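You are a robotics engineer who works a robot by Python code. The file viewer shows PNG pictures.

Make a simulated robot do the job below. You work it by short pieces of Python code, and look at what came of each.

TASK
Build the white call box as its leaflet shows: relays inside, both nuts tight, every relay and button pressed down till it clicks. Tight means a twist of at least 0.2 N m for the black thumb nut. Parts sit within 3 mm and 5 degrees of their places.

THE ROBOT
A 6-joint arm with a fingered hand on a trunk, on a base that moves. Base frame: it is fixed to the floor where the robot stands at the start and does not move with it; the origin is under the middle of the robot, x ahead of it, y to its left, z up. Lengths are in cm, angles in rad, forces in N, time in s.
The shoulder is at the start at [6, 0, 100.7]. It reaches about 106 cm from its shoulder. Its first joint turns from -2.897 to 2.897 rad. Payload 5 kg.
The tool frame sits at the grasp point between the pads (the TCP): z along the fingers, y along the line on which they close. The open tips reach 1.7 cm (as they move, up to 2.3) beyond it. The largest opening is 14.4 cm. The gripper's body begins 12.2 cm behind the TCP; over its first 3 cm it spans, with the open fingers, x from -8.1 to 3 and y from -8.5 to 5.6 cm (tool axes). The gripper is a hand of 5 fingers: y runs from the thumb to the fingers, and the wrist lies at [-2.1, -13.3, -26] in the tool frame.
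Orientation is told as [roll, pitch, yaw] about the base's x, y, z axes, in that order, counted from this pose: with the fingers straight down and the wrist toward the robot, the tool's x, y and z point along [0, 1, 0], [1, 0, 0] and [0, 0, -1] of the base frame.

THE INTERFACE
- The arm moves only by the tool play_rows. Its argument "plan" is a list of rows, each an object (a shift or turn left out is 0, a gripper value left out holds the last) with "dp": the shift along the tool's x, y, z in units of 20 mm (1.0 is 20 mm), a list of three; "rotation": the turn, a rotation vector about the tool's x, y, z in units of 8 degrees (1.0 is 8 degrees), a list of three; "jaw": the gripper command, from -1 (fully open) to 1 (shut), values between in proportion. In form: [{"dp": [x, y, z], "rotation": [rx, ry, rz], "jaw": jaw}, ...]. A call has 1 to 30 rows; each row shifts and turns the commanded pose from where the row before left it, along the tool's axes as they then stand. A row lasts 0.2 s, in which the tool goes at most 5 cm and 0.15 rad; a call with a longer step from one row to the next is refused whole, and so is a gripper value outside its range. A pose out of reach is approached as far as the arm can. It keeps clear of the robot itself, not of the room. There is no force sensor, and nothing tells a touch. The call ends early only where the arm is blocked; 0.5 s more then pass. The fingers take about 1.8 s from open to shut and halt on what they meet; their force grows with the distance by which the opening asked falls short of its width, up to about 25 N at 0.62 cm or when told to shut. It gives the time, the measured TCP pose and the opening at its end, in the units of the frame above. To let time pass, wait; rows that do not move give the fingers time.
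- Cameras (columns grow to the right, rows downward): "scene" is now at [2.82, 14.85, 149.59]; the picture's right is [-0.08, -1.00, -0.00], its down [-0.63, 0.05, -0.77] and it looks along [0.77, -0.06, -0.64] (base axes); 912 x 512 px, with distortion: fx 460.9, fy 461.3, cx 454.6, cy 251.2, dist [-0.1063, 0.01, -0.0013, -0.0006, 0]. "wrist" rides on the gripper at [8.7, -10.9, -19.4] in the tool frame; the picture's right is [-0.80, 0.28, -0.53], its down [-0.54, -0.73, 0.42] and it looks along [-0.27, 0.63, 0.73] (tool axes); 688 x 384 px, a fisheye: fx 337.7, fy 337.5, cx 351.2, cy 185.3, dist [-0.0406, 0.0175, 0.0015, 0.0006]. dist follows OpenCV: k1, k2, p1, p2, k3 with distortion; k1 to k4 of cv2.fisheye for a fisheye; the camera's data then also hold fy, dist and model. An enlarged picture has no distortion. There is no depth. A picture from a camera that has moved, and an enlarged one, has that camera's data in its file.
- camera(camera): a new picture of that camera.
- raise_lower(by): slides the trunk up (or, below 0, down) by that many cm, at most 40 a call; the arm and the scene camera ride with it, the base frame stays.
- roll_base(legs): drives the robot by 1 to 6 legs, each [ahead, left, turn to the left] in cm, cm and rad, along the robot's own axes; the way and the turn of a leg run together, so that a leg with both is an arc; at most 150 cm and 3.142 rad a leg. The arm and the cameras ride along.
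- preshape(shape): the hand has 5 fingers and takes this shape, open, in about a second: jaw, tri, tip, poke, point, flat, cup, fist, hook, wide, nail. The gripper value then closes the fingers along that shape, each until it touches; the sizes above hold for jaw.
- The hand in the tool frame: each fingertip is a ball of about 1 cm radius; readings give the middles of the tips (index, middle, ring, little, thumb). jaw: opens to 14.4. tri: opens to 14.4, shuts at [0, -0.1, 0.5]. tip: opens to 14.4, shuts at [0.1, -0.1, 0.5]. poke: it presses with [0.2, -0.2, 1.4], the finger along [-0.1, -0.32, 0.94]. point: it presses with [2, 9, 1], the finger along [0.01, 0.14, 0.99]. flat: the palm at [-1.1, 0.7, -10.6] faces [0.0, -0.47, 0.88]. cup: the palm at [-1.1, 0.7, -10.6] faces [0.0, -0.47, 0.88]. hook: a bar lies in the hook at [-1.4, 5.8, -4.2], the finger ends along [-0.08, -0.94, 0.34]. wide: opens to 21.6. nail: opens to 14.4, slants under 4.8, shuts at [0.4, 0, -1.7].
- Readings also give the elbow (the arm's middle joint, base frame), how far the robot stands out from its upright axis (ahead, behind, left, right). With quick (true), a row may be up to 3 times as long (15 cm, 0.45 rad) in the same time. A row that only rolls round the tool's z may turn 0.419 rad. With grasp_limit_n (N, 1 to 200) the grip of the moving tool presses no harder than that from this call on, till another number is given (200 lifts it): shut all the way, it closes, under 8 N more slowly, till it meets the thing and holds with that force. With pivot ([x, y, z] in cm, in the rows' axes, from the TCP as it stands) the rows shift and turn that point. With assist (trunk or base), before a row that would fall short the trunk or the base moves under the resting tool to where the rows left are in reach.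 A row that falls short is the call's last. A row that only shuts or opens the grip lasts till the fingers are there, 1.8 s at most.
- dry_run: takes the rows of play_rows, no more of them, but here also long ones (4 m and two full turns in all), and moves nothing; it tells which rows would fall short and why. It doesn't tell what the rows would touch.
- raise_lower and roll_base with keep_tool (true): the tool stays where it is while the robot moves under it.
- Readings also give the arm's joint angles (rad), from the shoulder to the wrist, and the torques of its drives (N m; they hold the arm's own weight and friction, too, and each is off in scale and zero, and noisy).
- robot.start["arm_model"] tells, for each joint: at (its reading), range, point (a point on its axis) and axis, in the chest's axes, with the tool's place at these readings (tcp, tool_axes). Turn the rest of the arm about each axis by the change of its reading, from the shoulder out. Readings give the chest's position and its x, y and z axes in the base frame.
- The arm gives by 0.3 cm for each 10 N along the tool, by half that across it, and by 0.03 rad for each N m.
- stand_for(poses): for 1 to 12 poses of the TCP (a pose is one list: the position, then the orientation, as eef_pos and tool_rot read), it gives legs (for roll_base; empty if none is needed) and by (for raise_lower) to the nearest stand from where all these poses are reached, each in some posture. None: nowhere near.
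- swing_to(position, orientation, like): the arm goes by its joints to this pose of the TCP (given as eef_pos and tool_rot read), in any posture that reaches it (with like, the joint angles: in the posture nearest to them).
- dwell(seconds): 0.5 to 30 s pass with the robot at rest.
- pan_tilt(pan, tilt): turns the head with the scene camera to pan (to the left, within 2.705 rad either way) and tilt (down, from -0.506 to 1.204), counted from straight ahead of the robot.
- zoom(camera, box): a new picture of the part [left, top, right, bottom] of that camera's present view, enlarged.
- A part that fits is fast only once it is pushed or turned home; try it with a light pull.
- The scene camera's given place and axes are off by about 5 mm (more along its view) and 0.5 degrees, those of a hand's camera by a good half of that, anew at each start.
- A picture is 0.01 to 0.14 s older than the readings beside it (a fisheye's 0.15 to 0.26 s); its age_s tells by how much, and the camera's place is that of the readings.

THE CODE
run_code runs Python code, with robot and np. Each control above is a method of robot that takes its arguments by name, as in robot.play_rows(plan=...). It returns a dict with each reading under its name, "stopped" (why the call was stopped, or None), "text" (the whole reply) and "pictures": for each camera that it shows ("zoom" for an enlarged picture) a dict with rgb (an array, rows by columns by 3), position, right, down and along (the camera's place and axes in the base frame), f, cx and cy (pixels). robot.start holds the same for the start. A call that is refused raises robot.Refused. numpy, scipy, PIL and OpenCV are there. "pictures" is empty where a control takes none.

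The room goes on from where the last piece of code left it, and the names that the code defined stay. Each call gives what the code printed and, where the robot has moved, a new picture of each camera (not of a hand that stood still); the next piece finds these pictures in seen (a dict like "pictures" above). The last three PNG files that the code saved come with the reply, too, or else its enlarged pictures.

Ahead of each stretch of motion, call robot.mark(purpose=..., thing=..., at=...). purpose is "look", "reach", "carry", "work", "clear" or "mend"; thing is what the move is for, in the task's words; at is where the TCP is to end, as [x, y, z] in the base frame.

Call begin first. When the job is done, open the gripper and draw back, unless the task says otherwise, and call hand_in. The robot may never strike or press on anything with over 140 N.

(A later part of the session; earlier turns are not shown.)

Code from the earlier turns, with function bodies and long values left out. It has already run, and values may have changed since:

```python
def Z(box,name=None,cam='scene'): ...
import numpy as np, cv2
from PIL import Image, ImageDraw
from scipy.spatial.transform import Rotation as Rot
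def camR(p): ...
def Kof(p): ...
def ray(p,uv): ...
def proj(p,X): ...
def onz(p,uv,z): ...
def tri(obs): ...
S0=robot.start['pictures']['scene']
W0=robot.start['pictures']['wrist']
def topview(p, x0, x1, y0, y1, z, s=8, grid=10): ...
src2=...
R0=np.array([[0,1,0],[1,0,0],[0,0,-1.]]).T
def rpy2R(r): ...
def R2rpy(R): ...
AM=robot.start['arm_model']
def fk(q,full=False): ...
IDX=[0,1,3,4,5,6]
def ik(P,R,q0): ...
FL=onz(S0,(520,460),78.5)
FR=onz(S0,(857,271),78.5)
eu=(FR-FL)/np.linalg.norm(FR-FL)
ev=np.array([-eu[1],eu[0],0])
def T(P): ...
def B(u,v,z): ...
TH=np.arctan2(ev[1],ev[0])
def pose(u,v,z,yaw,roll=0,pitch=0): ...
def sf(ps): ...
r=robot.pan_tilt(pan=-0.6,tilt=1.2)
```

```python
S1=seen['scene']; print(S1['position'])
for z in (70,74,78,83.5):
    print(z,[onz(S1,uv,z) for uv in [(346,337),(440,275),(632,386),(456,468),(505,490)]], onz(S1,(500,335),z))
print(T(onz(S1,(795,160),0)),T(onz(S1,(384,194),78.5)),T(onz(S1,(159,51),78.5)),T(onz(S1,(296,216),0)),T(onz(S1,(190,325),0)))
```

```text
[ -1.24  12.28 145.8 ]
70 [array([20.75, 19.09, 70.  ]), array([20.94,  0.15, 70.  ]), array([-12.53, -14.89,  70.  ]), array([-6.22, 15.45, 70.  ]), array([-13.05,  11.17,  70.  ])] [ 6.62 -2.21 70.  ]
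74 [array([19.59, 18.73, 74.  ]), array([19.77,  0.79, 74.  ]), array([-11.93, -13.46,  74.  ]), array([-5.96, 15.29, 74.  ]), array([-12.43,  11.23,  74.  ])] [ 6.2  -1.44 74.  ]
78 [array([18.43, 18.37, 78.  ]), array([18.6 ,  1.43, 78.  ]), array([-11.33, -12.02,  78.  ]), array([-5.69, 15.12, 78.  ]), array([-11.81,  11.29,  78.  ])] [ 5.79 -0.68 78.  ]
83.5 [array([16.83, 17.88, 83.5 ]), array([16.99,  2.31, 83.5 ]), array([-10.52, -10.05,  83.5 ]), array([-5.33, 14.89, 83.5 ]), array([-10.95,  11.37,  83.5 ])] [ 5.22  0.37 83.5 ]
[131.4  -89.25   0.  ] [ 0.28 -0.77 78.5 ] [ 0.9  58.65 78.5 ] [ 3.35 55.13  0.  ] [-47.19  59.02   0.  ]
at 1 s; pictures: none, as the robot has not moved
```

```python
src3=r'''
def Rz(a): return Rot.from_euler('z',a).as_matrix()
def toolR(yaw,ty=0,tx=0):
    # yaw relative to the table's depth direction; then tilts about tool y, x
    return Rz(TH+yaw)@R0@Rot.from_euler('y',ty).as_matrix()@Rot.from_euler('x',tx).as_matrix()
LEAF=dict(u0=17.5,u1=59.8,v0=26.6,v1=42.0,z0=78.5,z1=104.5); WALL=61.5
def dleaf(Pt):
    Pt=np.atleast_2d(Pt);L=LEAF
    d=np.array([L['v1']-L['v0'],L['z1']-L['z0']]);n=np.linalg.norm(d);d/=n
    s=np.clip((Pt[:,1]-L['v0'])*d[0]+(Pt[:,2]-L['z0'])*d[1],0,n)
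    C=np.c_[np.clip(Pt[:,0],L['u0'],L['u1']),L['v0']+s*d[0],L['z0']+s*d[1]]
    return np.linalg.norm(Pt-C,axis=1)
HAND=[((8.7,-10.9,-19.4),3.0),((9.4,-12.5,-21.3),3.0),((-2.1,-7.3,-18),4.2),((-2.1,-10.3,-22),4.5),
      ((0,-3,-14),3.2),((-4.8,-3,-14),3.2),((0.5,1.5,-10),2.2),((-2.5,1.5,-10),2.2),((-6,1.5,-10.5),2.2),
      ((0.5,-5.5,-11),2.8),((0,-5.5,-6),1.8),((0.9,5,-6),1.6),((-6.3,5,-7),1.6),((-6.1,6,-3),1.2),((-3.9,6,-1),1.2)]
def spheres(P,R,q,chest,hd):
    _,_,pts,axs=fk(q,True);W=pts@Rz(hd).T+chest
    S=[(W[4]+(W[5]-W[4])*t,5.5,'fore') for t in np.linspace(0,1,12)]+[(W[5],6.0,'wrist'),(W[3],9.,'elbow')]
    S+=[(P+R@np.array(c),r,'cam' if i<2 else 'hand%d'%i) for i,(c,r) in enumerate(HAND)]
    return S
def check(P,R,chest,hd,q0):
    q,e,m=ik(Rz(-hd)@(P-chest),Rz(-hd)@R,q0)
    S=spheres(P,R,q,chest,hd);C=T(np.array([s[0] for s in S]));r=np.array([s[1] for s in S])
    dl=dleaf(C)-r;dw=WALL-C[:,1]-r
    return dict(q=q,e=round(e,4),m=round(m,2),leaf=(round(dl.min(),1),S[dl.argmin()][2]),wall=(round(dw.min(),1),S[dw.argmin()][2]))
'''
open('lib3.py','w').write(src3); exec(src3)
q0=np.array(robot.start['joint angles'])
def walk(Ps,Rs,chest,hd,q0):
    q=q0
    for P,R in zip(Ps,Rs):
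        c=check(P,R,chest,hd,q); q=c['q']
    return c
from scipy.spatial.transform import Slerp
def line(P0,R0_,P1,R1,n=15):
    s=Slerp([0,1],Rot.from_matrix([R0_,R1]));ts=np.linspace(0,1,n)
    return [P0+(P1-P0)*t for t in ts],[s(t).as_matrix() for t in ts]
for su,sv,cz in [(22,-29,117),(22,-29,100.6),(30,-26,117),(40,-24,117)]:
    chest=B(su,sv,cz);hd=0
    P0=np.array([38.43,-33.37,-4.74])+chest
    for ty in (0.1,0.2,0.3):
        P=B(23.3,52.3,81.2);R=toolR(-np.pi/2,ty)
        print(su,sv,cz,ty,walk(*line(P0,R0,P,R),chest,hd,q0))
    print(' box',walk(*line(P0,R0,B(53,15,82.5),toolR(-np.pi/2,.2)),chest,hd,q0))
```

```text
22 -29 117 0.1 {'q': array([-0.57,  1.26,  0.  ,  0.83, -1.11,  1.42,  1.71]), 'e': np.float64(0.0), 'm': np.float64(0.79), 'leaf': (np.float64(2.9), 'fore'), 'wall': (np.float64(-1.0), 'cam')}
22 -29 117 0.2 {'q': array([-0.58,  1.18,  0.  ,  1.01, -1.14,  1.26,  1.93]), 'e': np.float64(0.0), 'm': np.float64(0.88), 'leaf': (np.float64(1.8), 'hand3'), 'wall': (np.float64(1.2), 'cam')}
22 -29 117 0.3 {'q': array([-0.59,  1.12,  0.  ,  1.15, -1.2 ,  1.13,  2.14]), 'e': np.float64(0.0), 'm': np.float64(0.86), 'leaf': (np.float64(0.9), 'hand3'), 'wall': (np.float64(3.5), 'cam')}
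 box {'q': array([ 0.09,  0.5 ,  0.  ,  2.38,  4.16,  0.62, -3.37]), 'e': np.float64(0.0), 'm': np.float64(-1.3), 'leaf': (np.float64(13.8), 'hand11'), 'wall': (np.float64(38.5), 'cam')}
22 -29 100.6 0.1 {'q': array([-0.57,  1.02,  0.  ,  0.86, -1.15,  1.63,  1.49]), 'e': np.float64(0.0), 'm': np.float64(0.83), 'leaf': (np.float64(2.2), 'fore'), 'wall': (np.float64(-1.0), 'cam')}
22 -29 100.6 0.2 {'q': array([-0.58,  0.93,  0.  ,  1.05, -1.14,  1.45,  1.7 ]), 'e': np.float64(0.0), 'm': np.float64(1.01), 'leaf': (np.float64(1.8), 'hand3'), 'wall': (np.float64(1.2), 'cam')}
22 -29 100.6 0.3 {'q': array([-0.59,  0.86,  0.  ,  1.19, -1.16,  1.31,  1.89]), 'e': np.float64(0.0), 'm': np.float64(1.11), 'leaf': (np.float64(0.9), 'hand3'), 'wall': (np.float64(3.5), 'cam')}
 box {'q': array([ 0.09,  0.03,  0.  ,  2.4 , -1.31,  0.62,  1.99]), 'e': np.float64(0.0), 'm': np.float64(0.17), 'leaf': (np.float64(13.8), 'hand11'), 'wall': (np.float64(38.5), 'cam')}
30 -26 117 0.1 {'q': array([-0.69,  1.23,  0.  ,  0.9 , -1.11,  1.47,  1.8 ]), 'e': np.float64(0.0), 'm': np.float64(0.83), 'leaf': (np.float64(2.6), 'fore'), 'wall': (np.float64(-1.0), 'cam')}
30 -26 117 0.2 {'q': array([-0.7 ,  1.16,  0.  ,  1.06, -1.13,  1.32,  2.  ]), 'e': np.float64(0.0), 'm': np.float64(0.9), 'leaf': (np.float64(1.8), 'hand3'), 'wall': (np.float64(1.2), 'cam')}
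30 -26 117 0.3 {'q': array([-0.71,  1.1 ,  0.  ,  1.19, -1.19,  1.2 ,  2.21]), 'e': np.float64(0.0), 'm': np.float64(0.79), 'leaf': (np.float64(0.9), 'hand3'), 'wall': (np.float64(3.5), 'cam')}
 box {'q': array([-0.11,  0.44,  0.  ,  2.54,  4.22,  0.7 , -3.25]), 'e': np.float64(0.0), 'm': np.float64(-1.36), 'leaf': (np.float64(13.8), 'hand11'), 'wall': (np.float64(38.5), 'cam')}
40 -24 117 0.1 {'q': array([-0.83,  1.31,  0.  ,  0.73, -1.12,  1.65,  1.78]), 'e': np.float64(0.0), 'm': np.float64(0.7), 'leaf': (np.float64(1.9), 'fore'), 'wall': (np.float64(-1.0), 'cam')}
40 -24 117 0.2 {'q': array([-0.84,  1.23,  0.  ,  0.92, -1.13,  1.48,  1.99]), 'e': np.float64(0.0), 'm': np.float64(0.83), 'leaf': (np.float64(1.8), 'fore'), 'wall': (np.float64(1.2), 'cam')}
40 -24 117 0.3 {'q': array([-0.86,  1.17,  0.  ,  1.06, -1.16,  1.36,  2.19]), 'e': np.float64(0.0), 'm': np.float64(0.81), 'leaf': (np.float64(0.9), 'hand3'), 'wall': (np.float64(3.5), 'cam')}
 box {'q': array([-0.47,  0.41,  0.  ,  2.62,  1.75, -0.77,  0.34]), 'e': np.float64(0.0), 'm': np.float64(-0.05), 'leaf': (np.float64(13.8), 'hand11'), 'wall': (np.float64(38.5), 'cam')}
at 1 s; pictures: none, as the robot has not moved
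```

```python
def scan(su,sv,cz,hd,pts,yaws):
    chest=B(su,sv,cz)
    for (u,v,z) in pts:
        out=[]
        for yaw in yaws:
            P=B(u,v,z);R=toolR(np.radians(yaw))
            Pl=Rz(-hd)@(P-chest);Rl=Rz(-hd)@R
            Wc=Pl+Rl@np.array([-2.1,-13.3,-26])-[6,0,0]
            az=np.arctan2(Wc[1],Wc[0])
            best=None
            for s in (0,-1,1):
                q,e,m=ik(Pl,Rl,np.array([-az,0.3,0,1.8,s,1.0,-s]))
                if q[5]<0: q[5]*=-1;q[4]+=np.pi;q[6]+=np.pi
                q[[4,6]]=(q[[4,6]]+np.pi)%(2*np.pi)-np.pi
                if e<1e-3 and q[3]>0: best=q;break
            out.append('  --  ' if best is None else '[%.1f %.1f %.1f %.1f]'%tuple(best[3:]))
        print((u,v,z),' '.join(out))
for su,sv,cz in [(22,-29,100.6),(30,-30,100.6),(30,-30,92),(45,-32,100.6),(45,-40,100.6)]:
    print('stand',su,sv,cz); scan(su,sv,cz,0,[(53,14,83),(53,14,95),(40,17,86),(65,17,86),(5,30,81)],[-90,-60,-30,0,30,60,90])
```

```text
stand 22 -29 100.6
(53, 14, 83) [2.3 -1.2 0.9 1.7] [2.4 -1.1 0.4 1.3] [2.4 0.8 0.2 -1.1] [2.3 0.8 0.7 -1.9] [2.0 0.5 1.1 -2.3] [1.8 0.2 1.5 -2.7] [1.6 -0.1 1.8 -3.1]
(53, 14, 95) [2.1 -1.0 1.1 1.3] [2.3 -0.7 0.7 0.7] [2.3 0.2 0.6 -0.6] [2.1 0.5 0.9 -1.6] [1.9 0.3 1.4 -2.2] [1.7 0.1 1.8 -2.7] [1.5 -0.3 2.1 3.1]
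(40, 17, 86) [2.3 -1.1 1.2 1.7] [2.4 -1.1 0.7 1.4] [2.5 -0.5 0.3 0.4] [2.4 0.8 0.5 -1.5] [2.3 0.6 1.0 -2.1] [2.0 0.3 1.3 -2.5] [1.8 0.0 1.7 -2.9]
(65, 17, 86) [2.0 -1.1 0.8 1.4] [2.1 -0.7 0.4 0.7] [2.0 0.6 0.4 -1.1] [1.9 0.6 0.9 -1.8] [1.6 0.3 1.3 -2.3] [1.3 0.0 1.8 -2.7] [1.1 -0.4 2.2 3.0]
(5, 30, 81) [1.5 -1.0 1.7 1.8] [1.8 -1.1 1.3 1.7] [2.0 -1.2 0.8 1.6] [2.1 -1.1 0.3 1.2] [2.1 0.8 0.3 -1.2] [2.0 0.8 0.7 -1.9] [1.7 0.5 1.2 -2.3]
stand 30 -30 100.6
(53, 14, 83) [2.3 -1.2 1.0 1.7] [2.5 -1.2 0.5 1.5] [2.5 0.1 0.1 -0.2] [2.4 0.9 0.6 -1.8] [2.2 0.6 1.0 -2.2] [2.0 0.3 1.4 -2.6] [1.8 -0.0 1.7 -3.0]
(53, 14, 95) [2.2 -1.1 1.3 1.4] [2.3 -0.9 0.8 0.9] [2.4 -0.1 0.6 -0.2] [2.3 0.5 0.8 -1.4] [2.1 0.4 1.2 -2.0] [1.9 0.1 1.6 -2.5] [1.7 -0.2 2.0 -3.0]
(40, 17, 86) [2.2 -1.1 1.3 1.8] [2.4 -1.1 0.9 1.5] [2.5 -0.9 0.4 1.0] [2.5 0.6 0.4 -1.1] [2.4 0.7 0.8 -1.9] [2.2 0.4 1.2 -2.4] [1.9 0.1 1.5 -2.8]
(65, 17, 86) [2.1 -1.1 0.9 1.5] [2.2 -0.9 0.4 1.0] [2.2 0.5 0.3 -0.8] [2.1 0.7 0.8 -1.7] [1.8 0.4 1.2 -2.2] [1.6 0.1 1.6 -2.7] [1.4 -0.2 2.0 -3.1]
(5, 30, 81) [1.3 -1.1 1.8 1.8] [1.6 -1.1 1.4 1.7] [1.8 -1.1 0.9 1.5] [2.0 -1.1 0.5 1.3] [2.0 0.4 0.2 -0.6] [1.9 0.8 0.6 -1.7] [1.6 0.5 1.1 -2.1]
stand 30 -30 92
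(53, 14, 83) [2.2 -1.1 1.2 1.5] [2.4 -0.9 0.7 1.0] [2.4 -0.1 0.4 -0.2] [2.3 0.6 0.7 -1.5] [2.1 0.5 1.2 -2.1] [1.9 0.2 1.5 -2.5] [1.7 -0.1 1.9 -3.0]
(53, 14, 95) [2.0 -1.1 1.5 1.1] [2.2 -0.8 1.1 0.7] [2.2 -0.2 0.8 -0.3] [2.1 0.3 1.1 -1.3] [1.9 0.3 1.5 -2.0] [1.7 0.0 1.9 -2.5] [1.5 -0.3 2.2 -3.1]
(40, 17, 86) [2.1 -1.1 1.5 1.5] [2.3 -1.0 1.1 1.2] [2.4 -0.6 0.7 0.6] [2.4 0.2 0.6 -0.8] [2.3 0.5 1.0 -1.7] [2.1 0.3 1.4 -2.3] [1.9 0.0 1.8 -2.7]
(65, 17, 86) [2.0 -1.0 1.1 1.2] [2.1 -0.7 0.6 0.7] [2.1 0.2 0.6 -0.6] [2.0 0.5 0.9 -1.6] [1.7 0.3 1.4 -2.1] [1.5 0.0 1.8 -2.6] [1.3 -0.4 2.2 3.1]
(5, 30, 81) [1.2 -1.2 2.1 1.6] [1.5 -1.1 1.6 1.5] [1.8 -1.1 1.1 1.3] [1.9 -0.8 0.6 0.9] [1.9 0.1 0.4 -0.4] [1.8 0.5 0.8 -1.5] [1.6 0.4 1.3 -2.0]
stand 45 -32 100.6
(53, 14, 83) [2.3 -1.1 1.2 1.9] [2.5 -1.2 0.9 1.7] [2.6 -1.1 0.4 1.3] [2.6 0.9 0.3 -1.2] [2.4 0.8 0.7 -2.0] [2.2 0.5 1.1 -2.4] [2.0 0.2 1.4 -2.7]
(53, 14, 95) [2.1 -1.1 1.6 1.6] [2.3 -1.1 1.2 1.3] [2.4 -0.7 0.7 0.6] [2.4 0.2 0.6 -0.7] [2.3 0.5 1.0 -1.7] [2.1 0.3 1.4 -2.2] [1.9 0.1 1.7 -2.7]
(40, 17, 86) [2.0 -1.0 1.5 1.9] [2.2 -1.1 1.2 1.7] [2.4 -1.1 0.7 1.4] [2.5 -0.5 0.3 0.5] [2.4 0.8 0.5 -1.4] [2.2 0.6 0.9 -2.1] [2.0 0.3 1.3 -2.5]
(65, 17, 86) [2.2 -1.1 1.1 1.7] [2.3 -1.1 0.7 1.4] [2.4 -0.4 0.3 0.4] [2.3 0.8 0.5 -1.5] [2.1 0.6 1.0 -2.0] [1.9 0.3 1.4 -2.5] [1.7 0.0 1.7 -2.9]
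(5, 30, 81)   --   [1.0 -1.2 1.8 1.5] [1.4 -1.1 1.2 1.4] [1.6 -1.0 0.7 1.2] [1.7 -0.3 0.3 0.2] [1.6 0.6 0.6 -1.2] [1.3 0.5 1.1 -1.8]
stand 45 -40 100.6
(53, 14, 83) [2.0 -1.1 1.3 1.8] [2.2 -1.2 0.9 1.6] [2.4 -1.1 0.4 1.3] [2.4 0.7 0.2 -1.0] [2.2 0.8 0.7 -1.9] [2.0 0.5 1.1 -2.3] [1.8 0.2 1.5 -2.7]
(53, 14, 95) [1.9 -1.1 1.6 1.5] [2.1 -1.0 1.1 1.3] [2.2 -0.7 0.7 0.7] [2.2 0.1 0.6 -0.6] [2.1 0.5 0.9 -1.6] [1.9 0.3 1.4 -2.1] [1.6 0.1 1.8 -2.6]
(40, 17, 86) [1.8 -1.1 1.6 1.8] [2.0 -1.1 1.2 1.6] [2.2 -1.1 0.7 1.3] [2.3 -0.4 0.3 0.4] [2.2 0.7 0.5 -1.4] [2.0 0.6 1.0 -2.0] [1.8 0.3 1.4 -2.4]
(65, 17, 86) [1.9 -1.1 1.2 1.6] [2.1 -1.1 0.7 1.4] [2.2 -0.6 0.3 0.5] [2.1 0.7 0.5 -1.3] [1.9 0.6 0.9 -1.9] [1.7 0.3 1.4 -2.4] [1.4 -0.0 1.8 -2.8]
(5, 30, 81)   --     --   [1.0 -1.1 1.3 1.2] [1.3 -0.9 0.7 0.9] [1.4 -0.2 0.5 -0.0] [1.2 0.4 0.7 -1.2] [0.9 0.3 1.3 -1.8]
at 1 s; pictures: none, as the robot has not moved
```

```python
def leg_between(a,b):
    # a,b = (x,y,heading) in base frame -> constant-twist leg
    t=b[2]-a[2]; d=Rz(-a[2])[:2,:2]@(np.array(b[:2])-a[:2])
    if abs(t)<1e-6: return [float(d[0]),float(d[1]),0.0]
    M=np.array([[np.sin(t),-(1-np.cos(t))],[1-np.cos(t),np.sin(t)]])/t
    al=np.linalg.solve(M,d); return [float(al[0]),float(al[1]),float(t)]
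def leg_path(a,leg,n=30):
    out=[]
    for s in np.linspace(0,1,n):
        A,L,t=np.array(leg)*s
        d=np.array([A,L]) if abs(t)<1e-6 else np.array([[np.sin(t),-(1-np.cos(t))],[1-np.cos(t),np.sin(t)]])@[A,L]/t
        out.append(np.r_[np.array(a[:2])+Rz(a[2])[:2,:2]@d,a[2]+t])
    return np.array(out)
def stand(u,v,h): return np.r_[B(u,v,0)[:2],TH+h]
def base_clear(path):
    Pt=T(np.c_[path[:,:2],np.zeros(len(path))])
    res={}
    for n,c in dict(FL=(3.3,3.3),BL=(3.3,56),FR=(97,3.3),left=(-82,3),left2=(-82,57)).items():
        res[n]=round(float((np.linalg.norm(np.maximum(abs(Pt[:,:2]-c)-2.2,0),axis=1)).min()-31.9),1)
    res['wall']=round(float(59-Pt[:,1].max()-31.9),1); return res
print('FL leg foot',T(onz(S1,(408,292),0)),T(onz(W0,(113,263),0)))
a=np.array([0,0,0.]);m=stand(-35,-17,-0.9);b=stand(-31,23.5,-np.pi/2)
legs=[leg_between(a,m),leg_between(m,b)];print(legs)
print(base_clear(leg_path(a,legs[0])),base_clear(leg_path(m,legs[1])))
```

```text
FL leg foot [3.27 5.69 0.  ] [3.83 4.31 0.  ]
[[-0.22033739273453107, 29.49020268260856, -0.5249944871375145], [17.432499353584543, 37.62825392328752, -0.6707963267948964]]
{'FL': 5.5, 'BL': 47.6, 'FR': 80.0, 'left': 16.3, 'left2': 52.7, 'wall': 44.1} {'FL': 4.6, 'BL': 12.2, 'FR': 95.2, 'left': 11.2, 'left2': 26.1, 'wall': 3.6}
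at 1 s; pictures: none, as the robot has not moved
```

```python
robot.mark(purpose='look',thing='floor on the way to the left side of the table',at=[38.5,-33.4,95.9])
r=robot.pan_tilt(pan=1.2,tilt=1.0)
```

```text
at 4 s; pictures: scene, wrist
```

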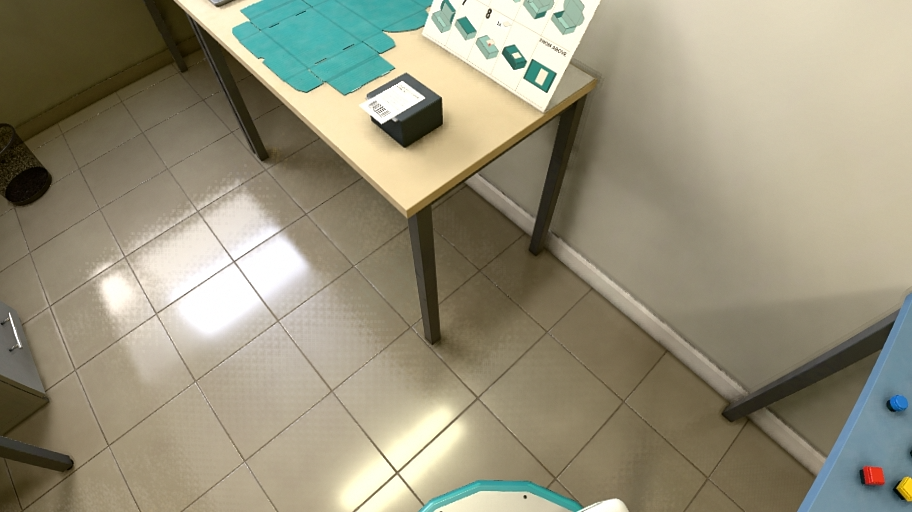

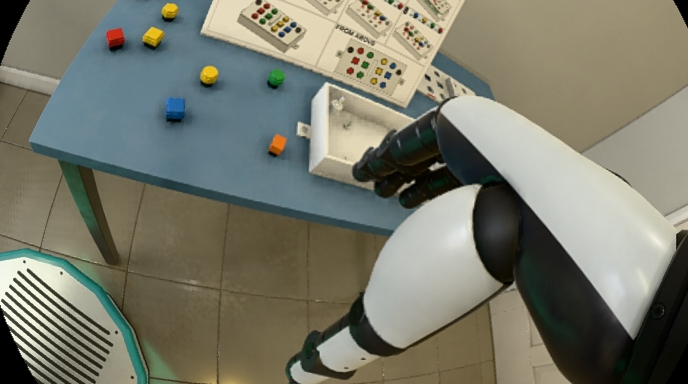

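```python
S2=seen['scene']
print('left table leg',T(onz(S2,(434,344),0)),'corner',T(onz(S2,(407,211),75)),'baseboard',T(onz(S2,(640,330),0)),T(onz(S2,(790,450),0)),'BL leg',T(onz(S2,(728,420),0)))
robot.mark(purpose='reach',thing='circuit board',at=[float(x) for x in B(7.5,-10,96)])
r=robot.roll_base(legs=legs); print(r['text'])
r=robot.pan_tilt(pan=0.0,tilt=0.8)
x,y,h=r['robot x, y, heading'];print(T([x,y,0]),h-TH)
```

```text
left table leg [-80.05   4.56   0.  ] corner [-80.56   1.73  75.  ] baseboard [-34.74  60.13   0.  ] [25.23 62.1   0.  ] BL leg [ 4.6  55.58  0.  ]
t: 7.8
eef_pos: [29.66, -8.54, 95.86]
tool_rot: [0.002, -0.001, -1.195]
finger_gap: 14.37
shape: jaw
fingertips: [[0.93, 8.06, 0.53], [-1.61, 8.18, 0.58], [-3.94, 8.24, 0.02], [-6.07, 7.88, -2.63], [0.0, -8.31, 0.29]]
joint angles: [1.077, -0.063, 0.0, 2.082, 0.436, 1.08, -1.763]
joint torques: [0.54, -15.33, -0.31, -14.12, 2.0, 0.71, -0.09]
elbow: [47.57, 32.51, 136.15]
trunk travel left (down, up): [-41.6, 17.4]
robot x, y, heading: [46.59, 39.56, -1.194]
stands out: [49.2, 31.9, 31.9, 42.3]
chest position: [46.61, 39.56, 100.67]
chest axes: [[0.3686, -0.9296, -0.0001], [0.9296, 0.3686, 0.0006], [-0.0006, -0.0003, 1.0]]
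head pan, tilt: [1.199, 1.0]
[-31.19  23.67   0.  ] -1.5670055128624856
at 10 s; pictures: scene, wrist
```

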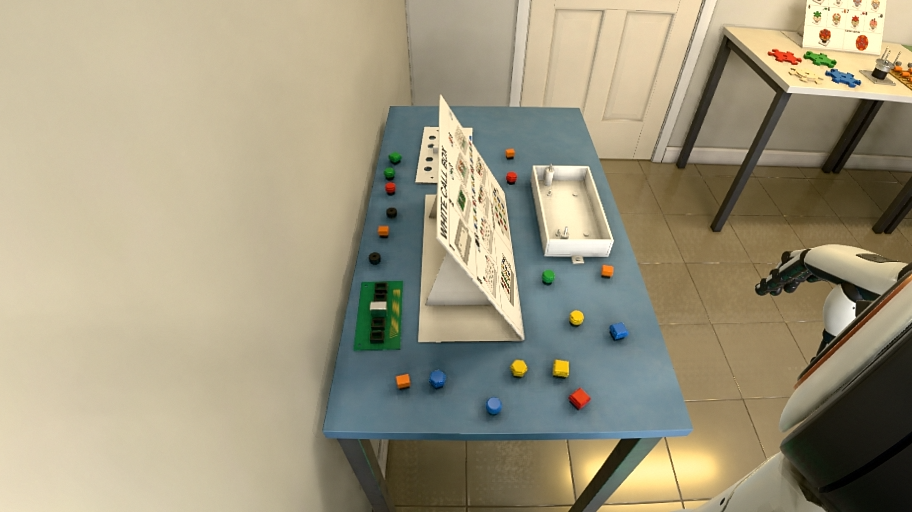

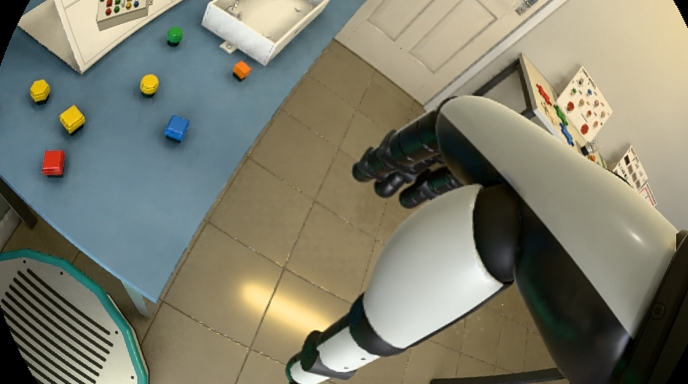

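```python
S3=seen['scene'];W3=seen['wrist']
z3a=Z([330,135,490,225],'a');z3b=Z([310,200,470,290],'b');z3c=Z([310,270,470,360],'c')
for n,uv in dict(g1=(395,157),g2=(390,172),red=(391,187),nut1=(392,211),relay=(384,229),nut2=(375,257),can=(378,306),relayL=(403,380),bluehex=(437,377)).items(): print(n,T(onz(S3,uv,81)))
for n,uv in dict(tBL=(323,432),tFL=(691,429),tBR=(389,106),tFR=(580,108),l1=(419,342),l2=(524,339),l3=(425,195)).items(): print(n,T(onz(S3,uv,78.5)))
print('leaf top L',*tri([(S3,(437,238)),(S0,(496,172))]),T(tri([(S3,(437,238)),(S0,(496,172))])[0]))
print('leaf top R',*tri([(S3,(440,95)),(S0,(650,134))]),T(tri([(S3,(440,95)),(S0,(650,134))])[0]))
print('leaf bot L',T(tri([(S3,(524,339)),(S0,(525,314))])[0]))
print('table FL',T(tri([(S3,(691,429)),(S0,(520,460))])[0]))
print('table BR',T(tri([(S3,(389,106)),(S0,(688,164))])[0]))
```

```text
g1 [70.64 55.02 81.  ]
g2 [64.14 55.63 81.  ]
red [58.14 54.76 81.  ]
nut1 [49.44 53.64 81.  ]
relay [43.53 54.78 81.  ]
nut2 [35.23 55.69 81.  ]
can [22.8 53.6 81. ]
relayL [ 7.75 47.79 81.  ]
bluehex [ 8.34 42.29 81.  ]
tBL [-0.23 60.   78.5 ]
tFL [-0.17  1.57 78.5 ]
tBR [102.25  60.24  78.5 ]
tFR [101.75   0.69  78.5 ]
l1 [16.69 45.83 78.5 ]
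l2 [17.36 26.96 78.5 ]
l3 [58.24 46.78 78.5 ]
leaf top L [ 81.45   0.85 103.99] [0.33, 0.33] [ 17.6   41.93 103.99]
leaf top R [ 97.67 -38.36 103.74] [0.16, 0.16] [ 60.02  42.66 103.74]
leaf bot L [17.81 26.87 78.05]
table FL [ 0.57  0.63 76.76]
table BR [105.44  60.75  76.71]
at 10 s; pictures: a.png, b.png, c.png
```

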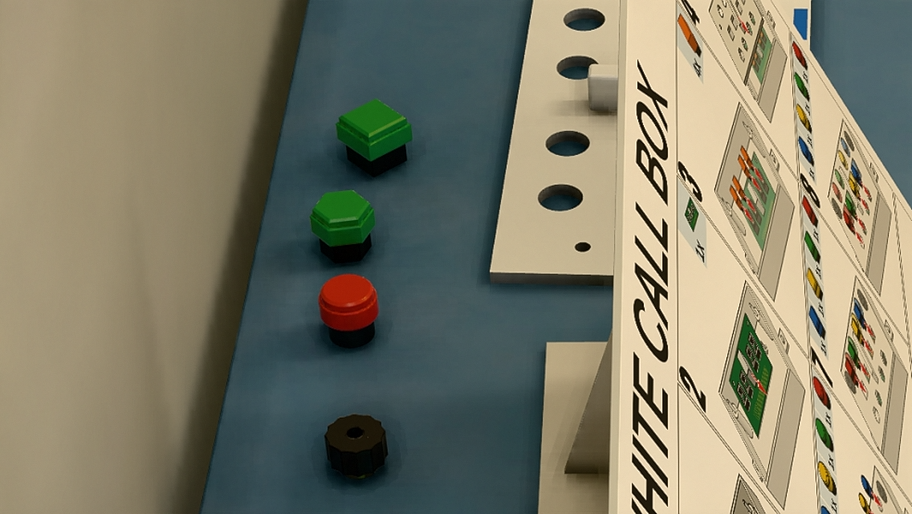

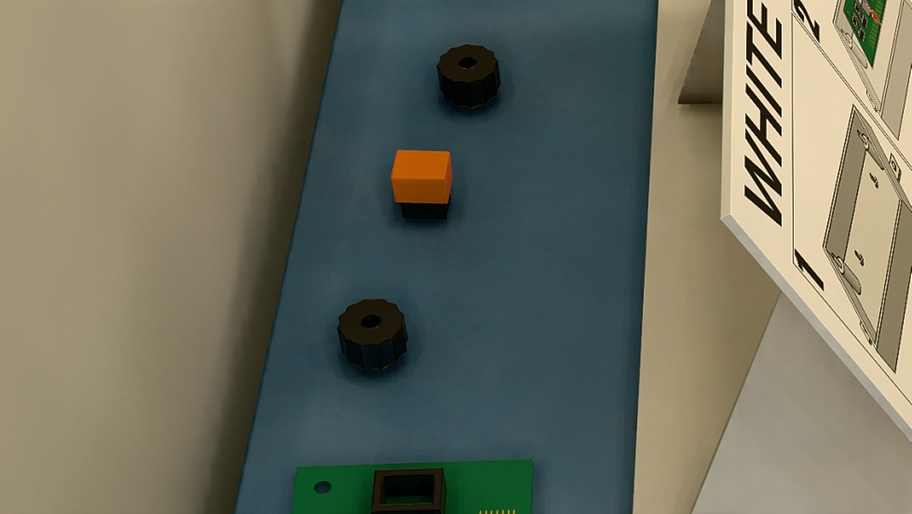

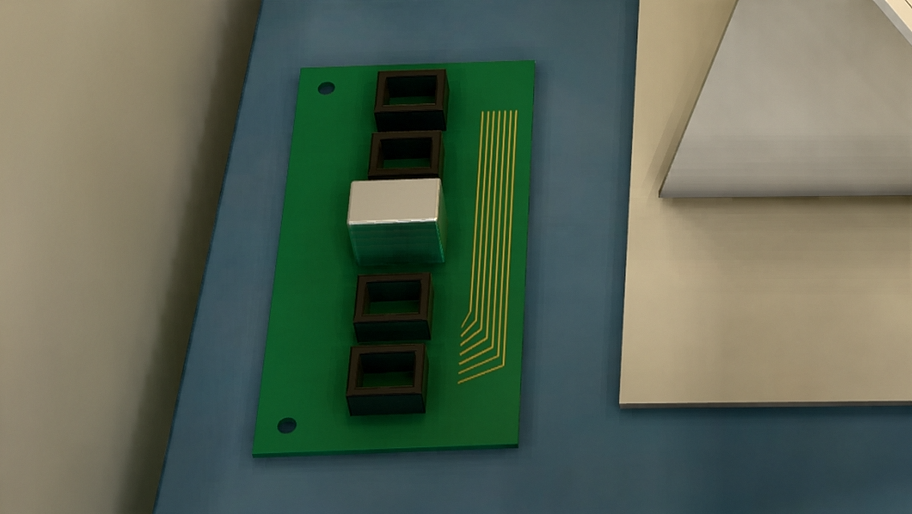

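```python
src4=r'''
ST={}
LOG=[]
def upd(r):
    ST['r']=r; ST['P']=np.array(r['eef_pos'],float); ST['R']=rpy2R(r['tool_rot']); ST['q']=np.array(r['joint angles'])
    ST['chest']=np.array(r['chest position']); ST['hd']=r['robot x, y, heading'][2]; ST['gap']=r['finger_gap']
def sync(r=None):
    if r is not None: upd(r)
    ST['cP']=ST['P'].copy(); ST['cR']=ST['R'].copy()
def w2j(w): return float(np.clip(1-2*w/14.4,-1,1))
def samples(wps,v=3.5,w=0.12,smooth=3):
    # wps: list of (P,R[,v]); returns per-row poses with rounded corners and eased ends
    Ps=[ST['cP']];Rs=[ST['cR']];ts=[0.]
    for wp in wps:
        P,R=np.array(wp[0],float),(wp[1] if wp[1] is not None else Rs[-1]); vv=wp[2] if len(wp)>2 else v
        dt=max(np.linalg.norm(P-Ps[-1])/vv,np.linalg.norm(Rot.from_matrix(Rs[-1].T@R).as_rotvec())/w,1e-3)
        Ps.append(P);Rs.append(R);ts.append(ts[-1]+dt)
    n=max(1,int(np.ceil(ts[-1]-1e-6)));tt=np.linspace(0,ts[-1],n+1)
    Pn=np.stack([np.interp(tt,ts,np.array(Ps)[:,k]) for k in range(3)],1)
    Q=Slerp(ts,Rot.from_matrix(Rs))(np.clip(tt,0,ts[-1])).as_quat()
    for i in range(1,len(Q)):
        if Q[i]@Q[i-1]<0: Q[i]*=-1
    X=np.c_[Pn,Q]
    if smooth>1 and n>1:
        k=np.array([.25,.5,.25]) if smooth==3 else np.ones(smooth)/smooth
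        m=len(k)-1;Xp=np.r_[[X[0]]*m,X,[X[-1]]*m]
        X=np.stack([np.convolve(Xp[:,c],k,'valid') for c in range(7)],1)
    return [(x[:3],Rot.from_quat(x[3:]).as_matrix()) for x in X[1:]]
def rows_of(S,jaw=None,jaw_from=0):
    rows=[];P,R=ST['cP'],ST['cR']
    for i,(p,r) in enumerate(S):
        row=dict(dp=[float(x) for x in R.T@(p-P)/2.0],rotation=[float(x) for x in Rot.from_matrix(R.T@r).as_rotvec()/np.radians(8)])
        if jaw is not None and i>=jaw_from: row['jaw']=jaw
        rows.append(row);P,R=p,r
    return rows
def audit(S):
    q=ST['q'];res=[]
    for p,r in S:
        c=check(p,r,ST['chest'],ST['hd'],q);c['dq']=abs(c['q']-q).max();q=c['q'];res.append(c)
    return dict(e=max(c['e'] for c in res),m=min(c['m'] for c in res),q5=round(min(abs(c['q'][5]) for c in res),2),dq=round(max(c['dq'] for c in res),2),leaf=min(c['leaf'] for c in res),wall=min(c['wall'] for c in res),q=q,n=len(S))
def play(S,jaw=None,jaw_from=0,quiet=False,**kw):
    rows=rows_of(S,jaw,jaw_from)
    nch=int(np.ceil(len(rows)/30));sz=int(np.ceil(len(rows)/nch))
    for i in range(0,len(rows),sz):
        r=robot.play_rows(plan=rows[i:i+sz],**kw);upd(r)
        ST['cP'],ST['cR']=S[min(i+sz,len(S))-1]
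        if r['stopped']:
            print('STOPPED',r['stopped']);print(r['text']);sync();return r
    if not quiet: status()
    return r
def status():
    r=ST['r']
    print('t',r['t'],'T',T(ST['P']),'err',ST['P']-ST['cP'],'rot',np.round(Rot.from_matrix(ST['R']@ST['cR'].T).as_rotvec()*1000),'gap',r['finger_gap'],'q',ST['q'],'tq',r['joint torques'])
def go(wps,jaw=None,v=3.5,w=0.12,smooth=3,jaw_from=0,quiet=False,**kw):
    return play(samples(wps,v,w,smooth),jaw,jaw_from,quiet,**kw)
def grip(jaw,n=1,**kw):
    r=robot.play_rows(plan=[dict(jaw=float(jaw))]*n,**kw);upd(r)
    print('grip gap',r['finger_gap'],'tips',r['fingertips'][0],r['fingertips'][4],r['stopped']);return r
def mark(p,t,at): robot.mark(purpose=p,thing=t,at=[round(float(x),2) for x in at])
'''
open('lib4.py','w').write(src4); exec(src4)
sync(r)
S=samples([(B(5,44,92),toolR(-np.pi/2,0.2))])
print(audit(S)); print(robot.dry_run(plan=rows_of(S))['text'])
```

```text
{'e': np.float64(0.0), 'm': np.float64(-0.14), 'q5': np.float64(0.61), 'dq': np.float64(0.3), 'leaf': (np.float64(5.2), 'hand14'), 'wall': (np.float64(9.5), 'cam'), 'q': array([-0.65, -0.61,  0.  ,  2.65, -0.65,  0.62,  0.92]), 'n': 18}
would fall short: row 7, 8, 9, 10, 11, 12, 13, 14, 15, 16, 17, 18 (row 7: the arm would meet the robot's body; short by 3.3 cm and 0.017 rad; no clear posture reaches the last pose from here; it does with the base -7.1 cm ahead and 7.1 to the left; it does with the tool turned by [0.244, 0.087, 0.052] rad about the base axes; with assist the robot looks for a place from which the rows are in reach)
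fingertips at the last pose, as now bent (base frame): [[82.7, 6.1, 91.8], [80.5, 5.1, 91.2], [78.3, 4.1, 91.3], [75.7, 3.4, 93.4], [75.9, 21.0, 91.8]]
at 10 s; pictures: scene, wrist
```

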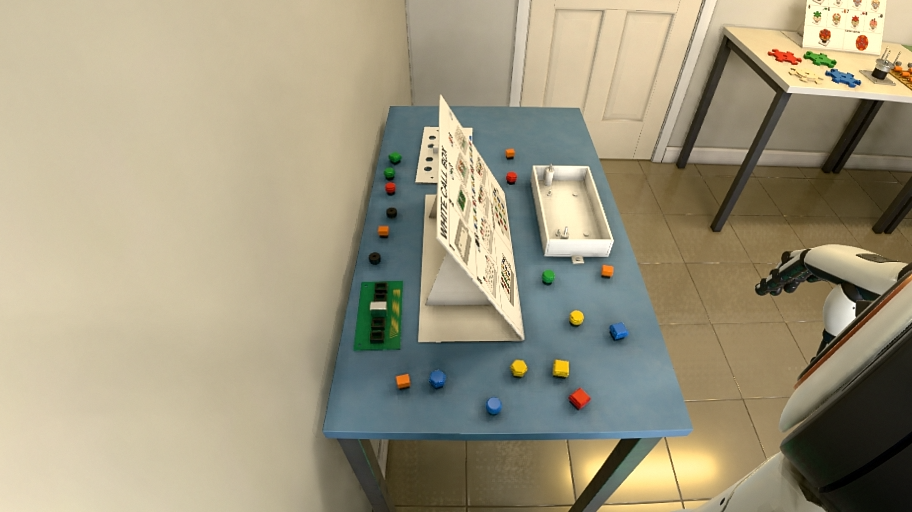

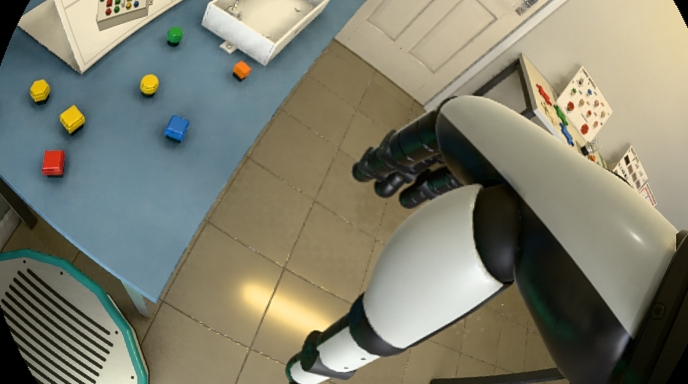

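```python
for wps in ([(B(9,15,94),toolR(-np.pi/2,0.0,0.4)),(B(7,38,90),toolR(-np.pi/2,0.1,0.35)),(B(10,51,88),toolR(-np.pi/2,0.2,0.1))],
            [(B(9,15,94),toolR(-np.pi/2,0.0,0.3)),(B(8,40,90),toolR(-np.pi/2,0.1,0.25)),(B(11,51,88),toolR(-np.pi/2,0.2,0.0))]):
    S=samples(wps)
    print(audit(S)); print(robot.dry_run(plan=rows_of(S))['text'])
    print(T(wps[0][0]+wps[0][1]@np.array([-2.1,-13.3,-26])))
```

```text
{'e': np.float64(0.0), 'm': np.float64(0.13), 'q5': np.float64(0.48), 'dq': np.float64(0.25), 'leaf': (np.float64(1.4), 'hand12'), 'wall': (np.float64(2.7), 'cam'), 'q': array([-0.67, -0.21,  0.  ,  2.43, -0.62,  0.48,  1.02]), 'n': 20}
every row is in reach
fingertips at the last pose, as now bent (base frame): [[91.2, 4.1, 87.0], [89.0, 3.1, 86.4], [86.8, 2.1, 86.5], [84.3, 1.2, 88.6], [84.1, 18.8, 88.6]]
[  6.87  12.9  123.13]
{'e': np.float64(0.0), 'm': np.float64(0.09), 'q5': np.float64(0.44), 'dq': np.float64(0.33), 'leaf': (np.float64(1.0), 'hand12'), 'wall': (np.float64(2.5), 'cam'), 'q': array([-0.71, -0.22,  0.  ,  2.48, -0.94,  0.44,  1.38]), 'n': 20}
every row is in reach
fingertips at the last pose, as now bent (base frame): [[91.5, 3.0, 87.7], [89.2, 2.0, 87.1], [87.1, 1.1, 87.3], [84.5, 0.4, 89.4], [84.6, 17.9, 87.8]]
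[  3.98  12.9  122.77]
at 10 s; pictures: scene, wrist
```

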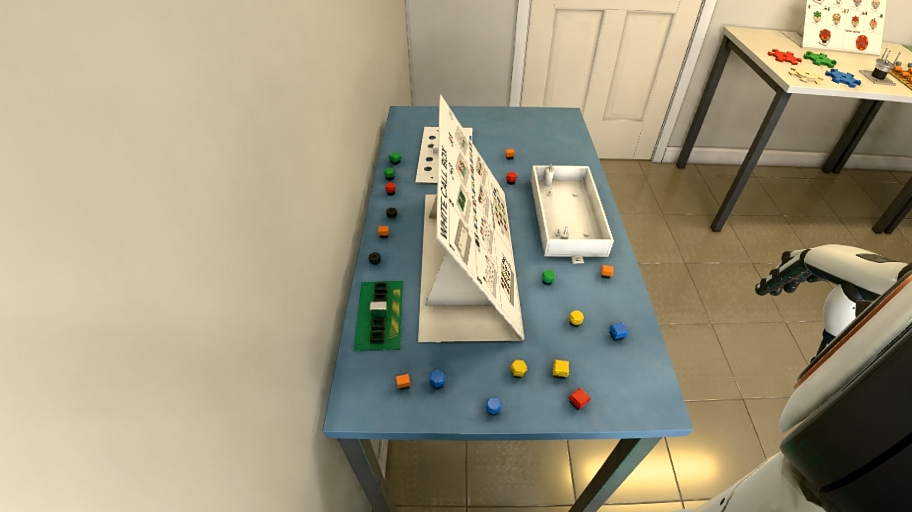

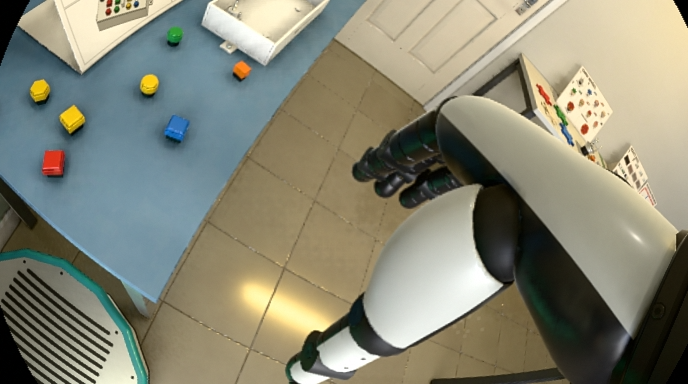

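```python
mark('reach','circuit board',B(7,22,93))
r=robot.preshape(shape='tip'); upd(r); print(r['fingertips'])
r=go([(B(7.5,22,93),toolR(-np.pi/2,0.03,0.4))],jaw=w2j(4.5))
print(r['text'])
```

```text
[[-0.01, 8.08, 0.39], [-1.27, -0.54, -6.0], [-3.73, -1.01, -7.54], [-5.23, -1.33, -8.16], [0.0, -8.31, 0.29]]
t 13.6 T [ 7.59 22.15 93.07] err [ 0.17 -0.03  0.07] rot [-2. -1. -5.] gap 4.36 q [ 0.15 -0.34  0.    2.33 -0.21  1.07 -0.47] tq [0.2, -8.93, -0.21, -14.03, 0.29, -0.69, -0.07]
t: 13.6
eef_pos: [59.38, 2.92, 93.07]
tool_rot: [0.033, 0.397, -1.188]
finger_gap: 4.36
shape: tip
fingertips: [[0.09, 3.17, 0.6], [-1.22, -0.53, -6.7], [-3.51, -0.94, -7.89], [-5.18, -1.2, -8.84], [-0.03, -3.38, 0.29]]
joint angles: [0.15, -0.344, 0.0, 2.335, -0.208, 1.066, -0.469]
joint torques: [0.2, -8.93, -0.21, -14.03, 0.29, -0.69, -0.07]
elbow: [47.22, 42.11, 135.36]
joints allow a turn about the tool's z of: [4.014, -1.92]
trunk travel left (down, up): [-41.6, 17.4]
robot x, y, heading: [46.59, 39.57, -1.192]
stands out: [49.0, 31.9, 31.9, 31.9]
chest position: [46.65, 39.58, 100.62]
chest axes: [[0.369, -0.9294, -0.0002], [0.9294, 0.369, -0.0003], [0.0004, -0.0001, 1.0]]
head pan, tilt: [0.002, 0.799]
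at 14 s; pictures: scene, wrist
```

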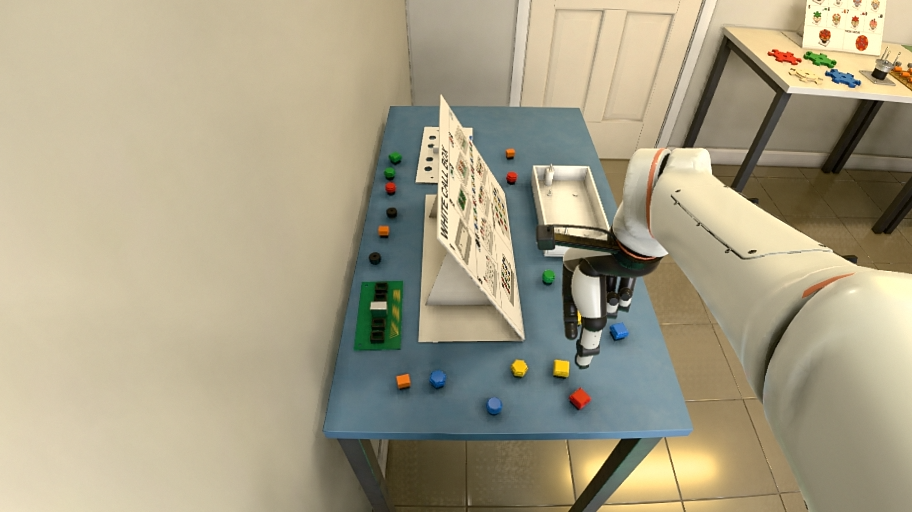

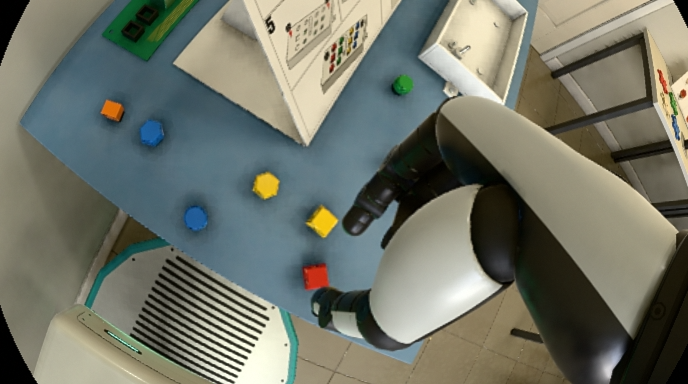

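```python
S4=seen['scene'];W4=seen['wrist'];P4,R4,q4=ST['P'].copy(),ST['R'].copy(),ST['q'].copy()
z4=Z([500,130,800,390],'a')
def overlay(p,sph=None,pts=(),lines=(),name='b',sc=1):
    im=p['rgb'].copy()
    if sc!=1: im=cv2.resize(im,None,fx=sc,fy=sc,interpolation=cv2.INTER_CUBIC)
    f=lambda uv:(int(round(((uv[0]+.5)*sc-.5)*16)),int(round(((uv[1]+.5)*sc-.5)*16)))
    for c,rad,_ in sph or []:
        uv=proj(p,c);d=np.linalg.norm(c-p['position']);e=proj(p,c+rad*camR(p)[:,0])
        cv2.circle(im,f(uv),int(np.linalg.norm(e-uv)*sc*16),(255,0,255),1,cv2.LINE_AA,4)
    for X in pts: cv2.circle(im,f(proj(p,X)),32,(255,0,0),-1,cv2.LINE_AA,4)
    for L in lines:
        uv=proj(p,np.array(L))
        for i in range(len(uv)-1): cv2.line(im,f(uv[i]),f(uv[i+1]),(255,0,255),1,cv2.LINE_AA,4)
    if name: Image.fromarray(im).save(name+'.png')
    return im
tips=[P4+R4@np.array(t) for t in ST['r']['fingertips']]
overlay(z4,spheres(P4,R4,q4,ST['chest'],ST['hd']),pts=tips+[P4,W4['position']])
w4a=Z([60,0,260,160],None,'wrist');w4b=Z([170,150,370,310],None,'wrist');w4c=Z([380,0,560,130],'c','wrist')
```

```text
at 14 s; pictures: a.png, b.png, c.png
```

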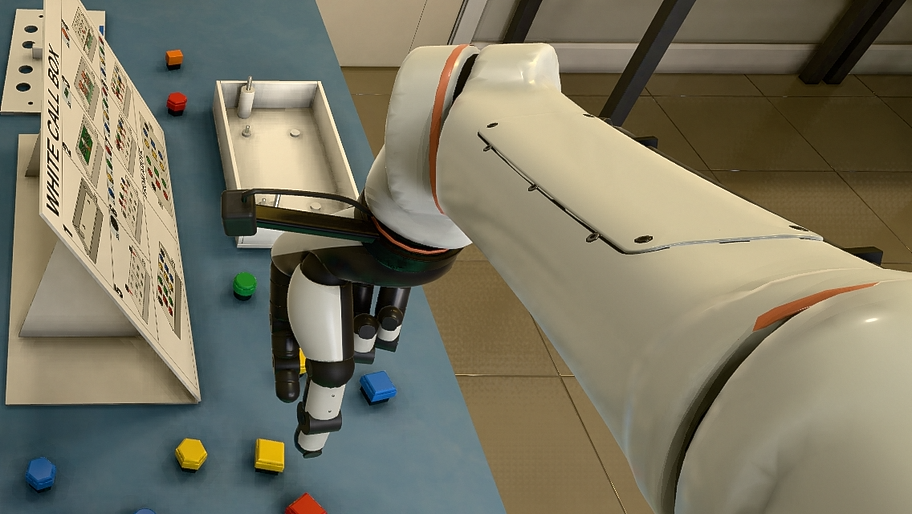

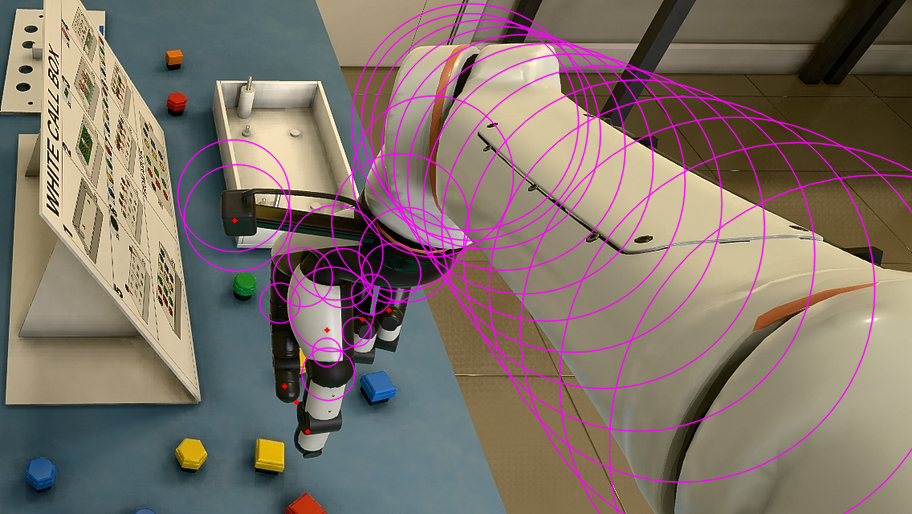

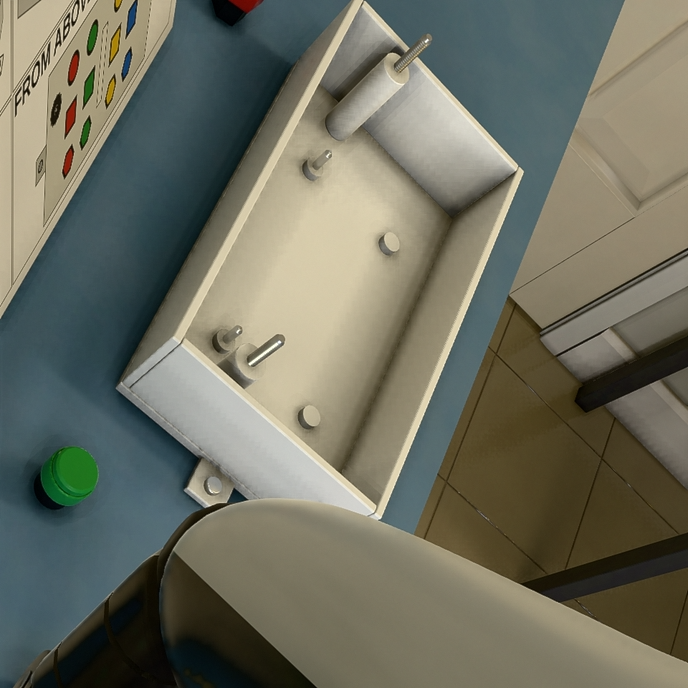

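```python
HAND[0]=((8.9,-11.3,-19.9),1.8);HAND[1]=((4.5,-10.5,-20.5),1.5)
Image.fromarray(w4a['rgb']).save('a.png');Image.fromarray(w4b['rgb']).save('b.png')
z4b=Z([470,140,630,230],'c')
z4c=Z([380,330,610,430],None)
```

```text
at 14 s; pictures: a.png, b.png, c.png
```

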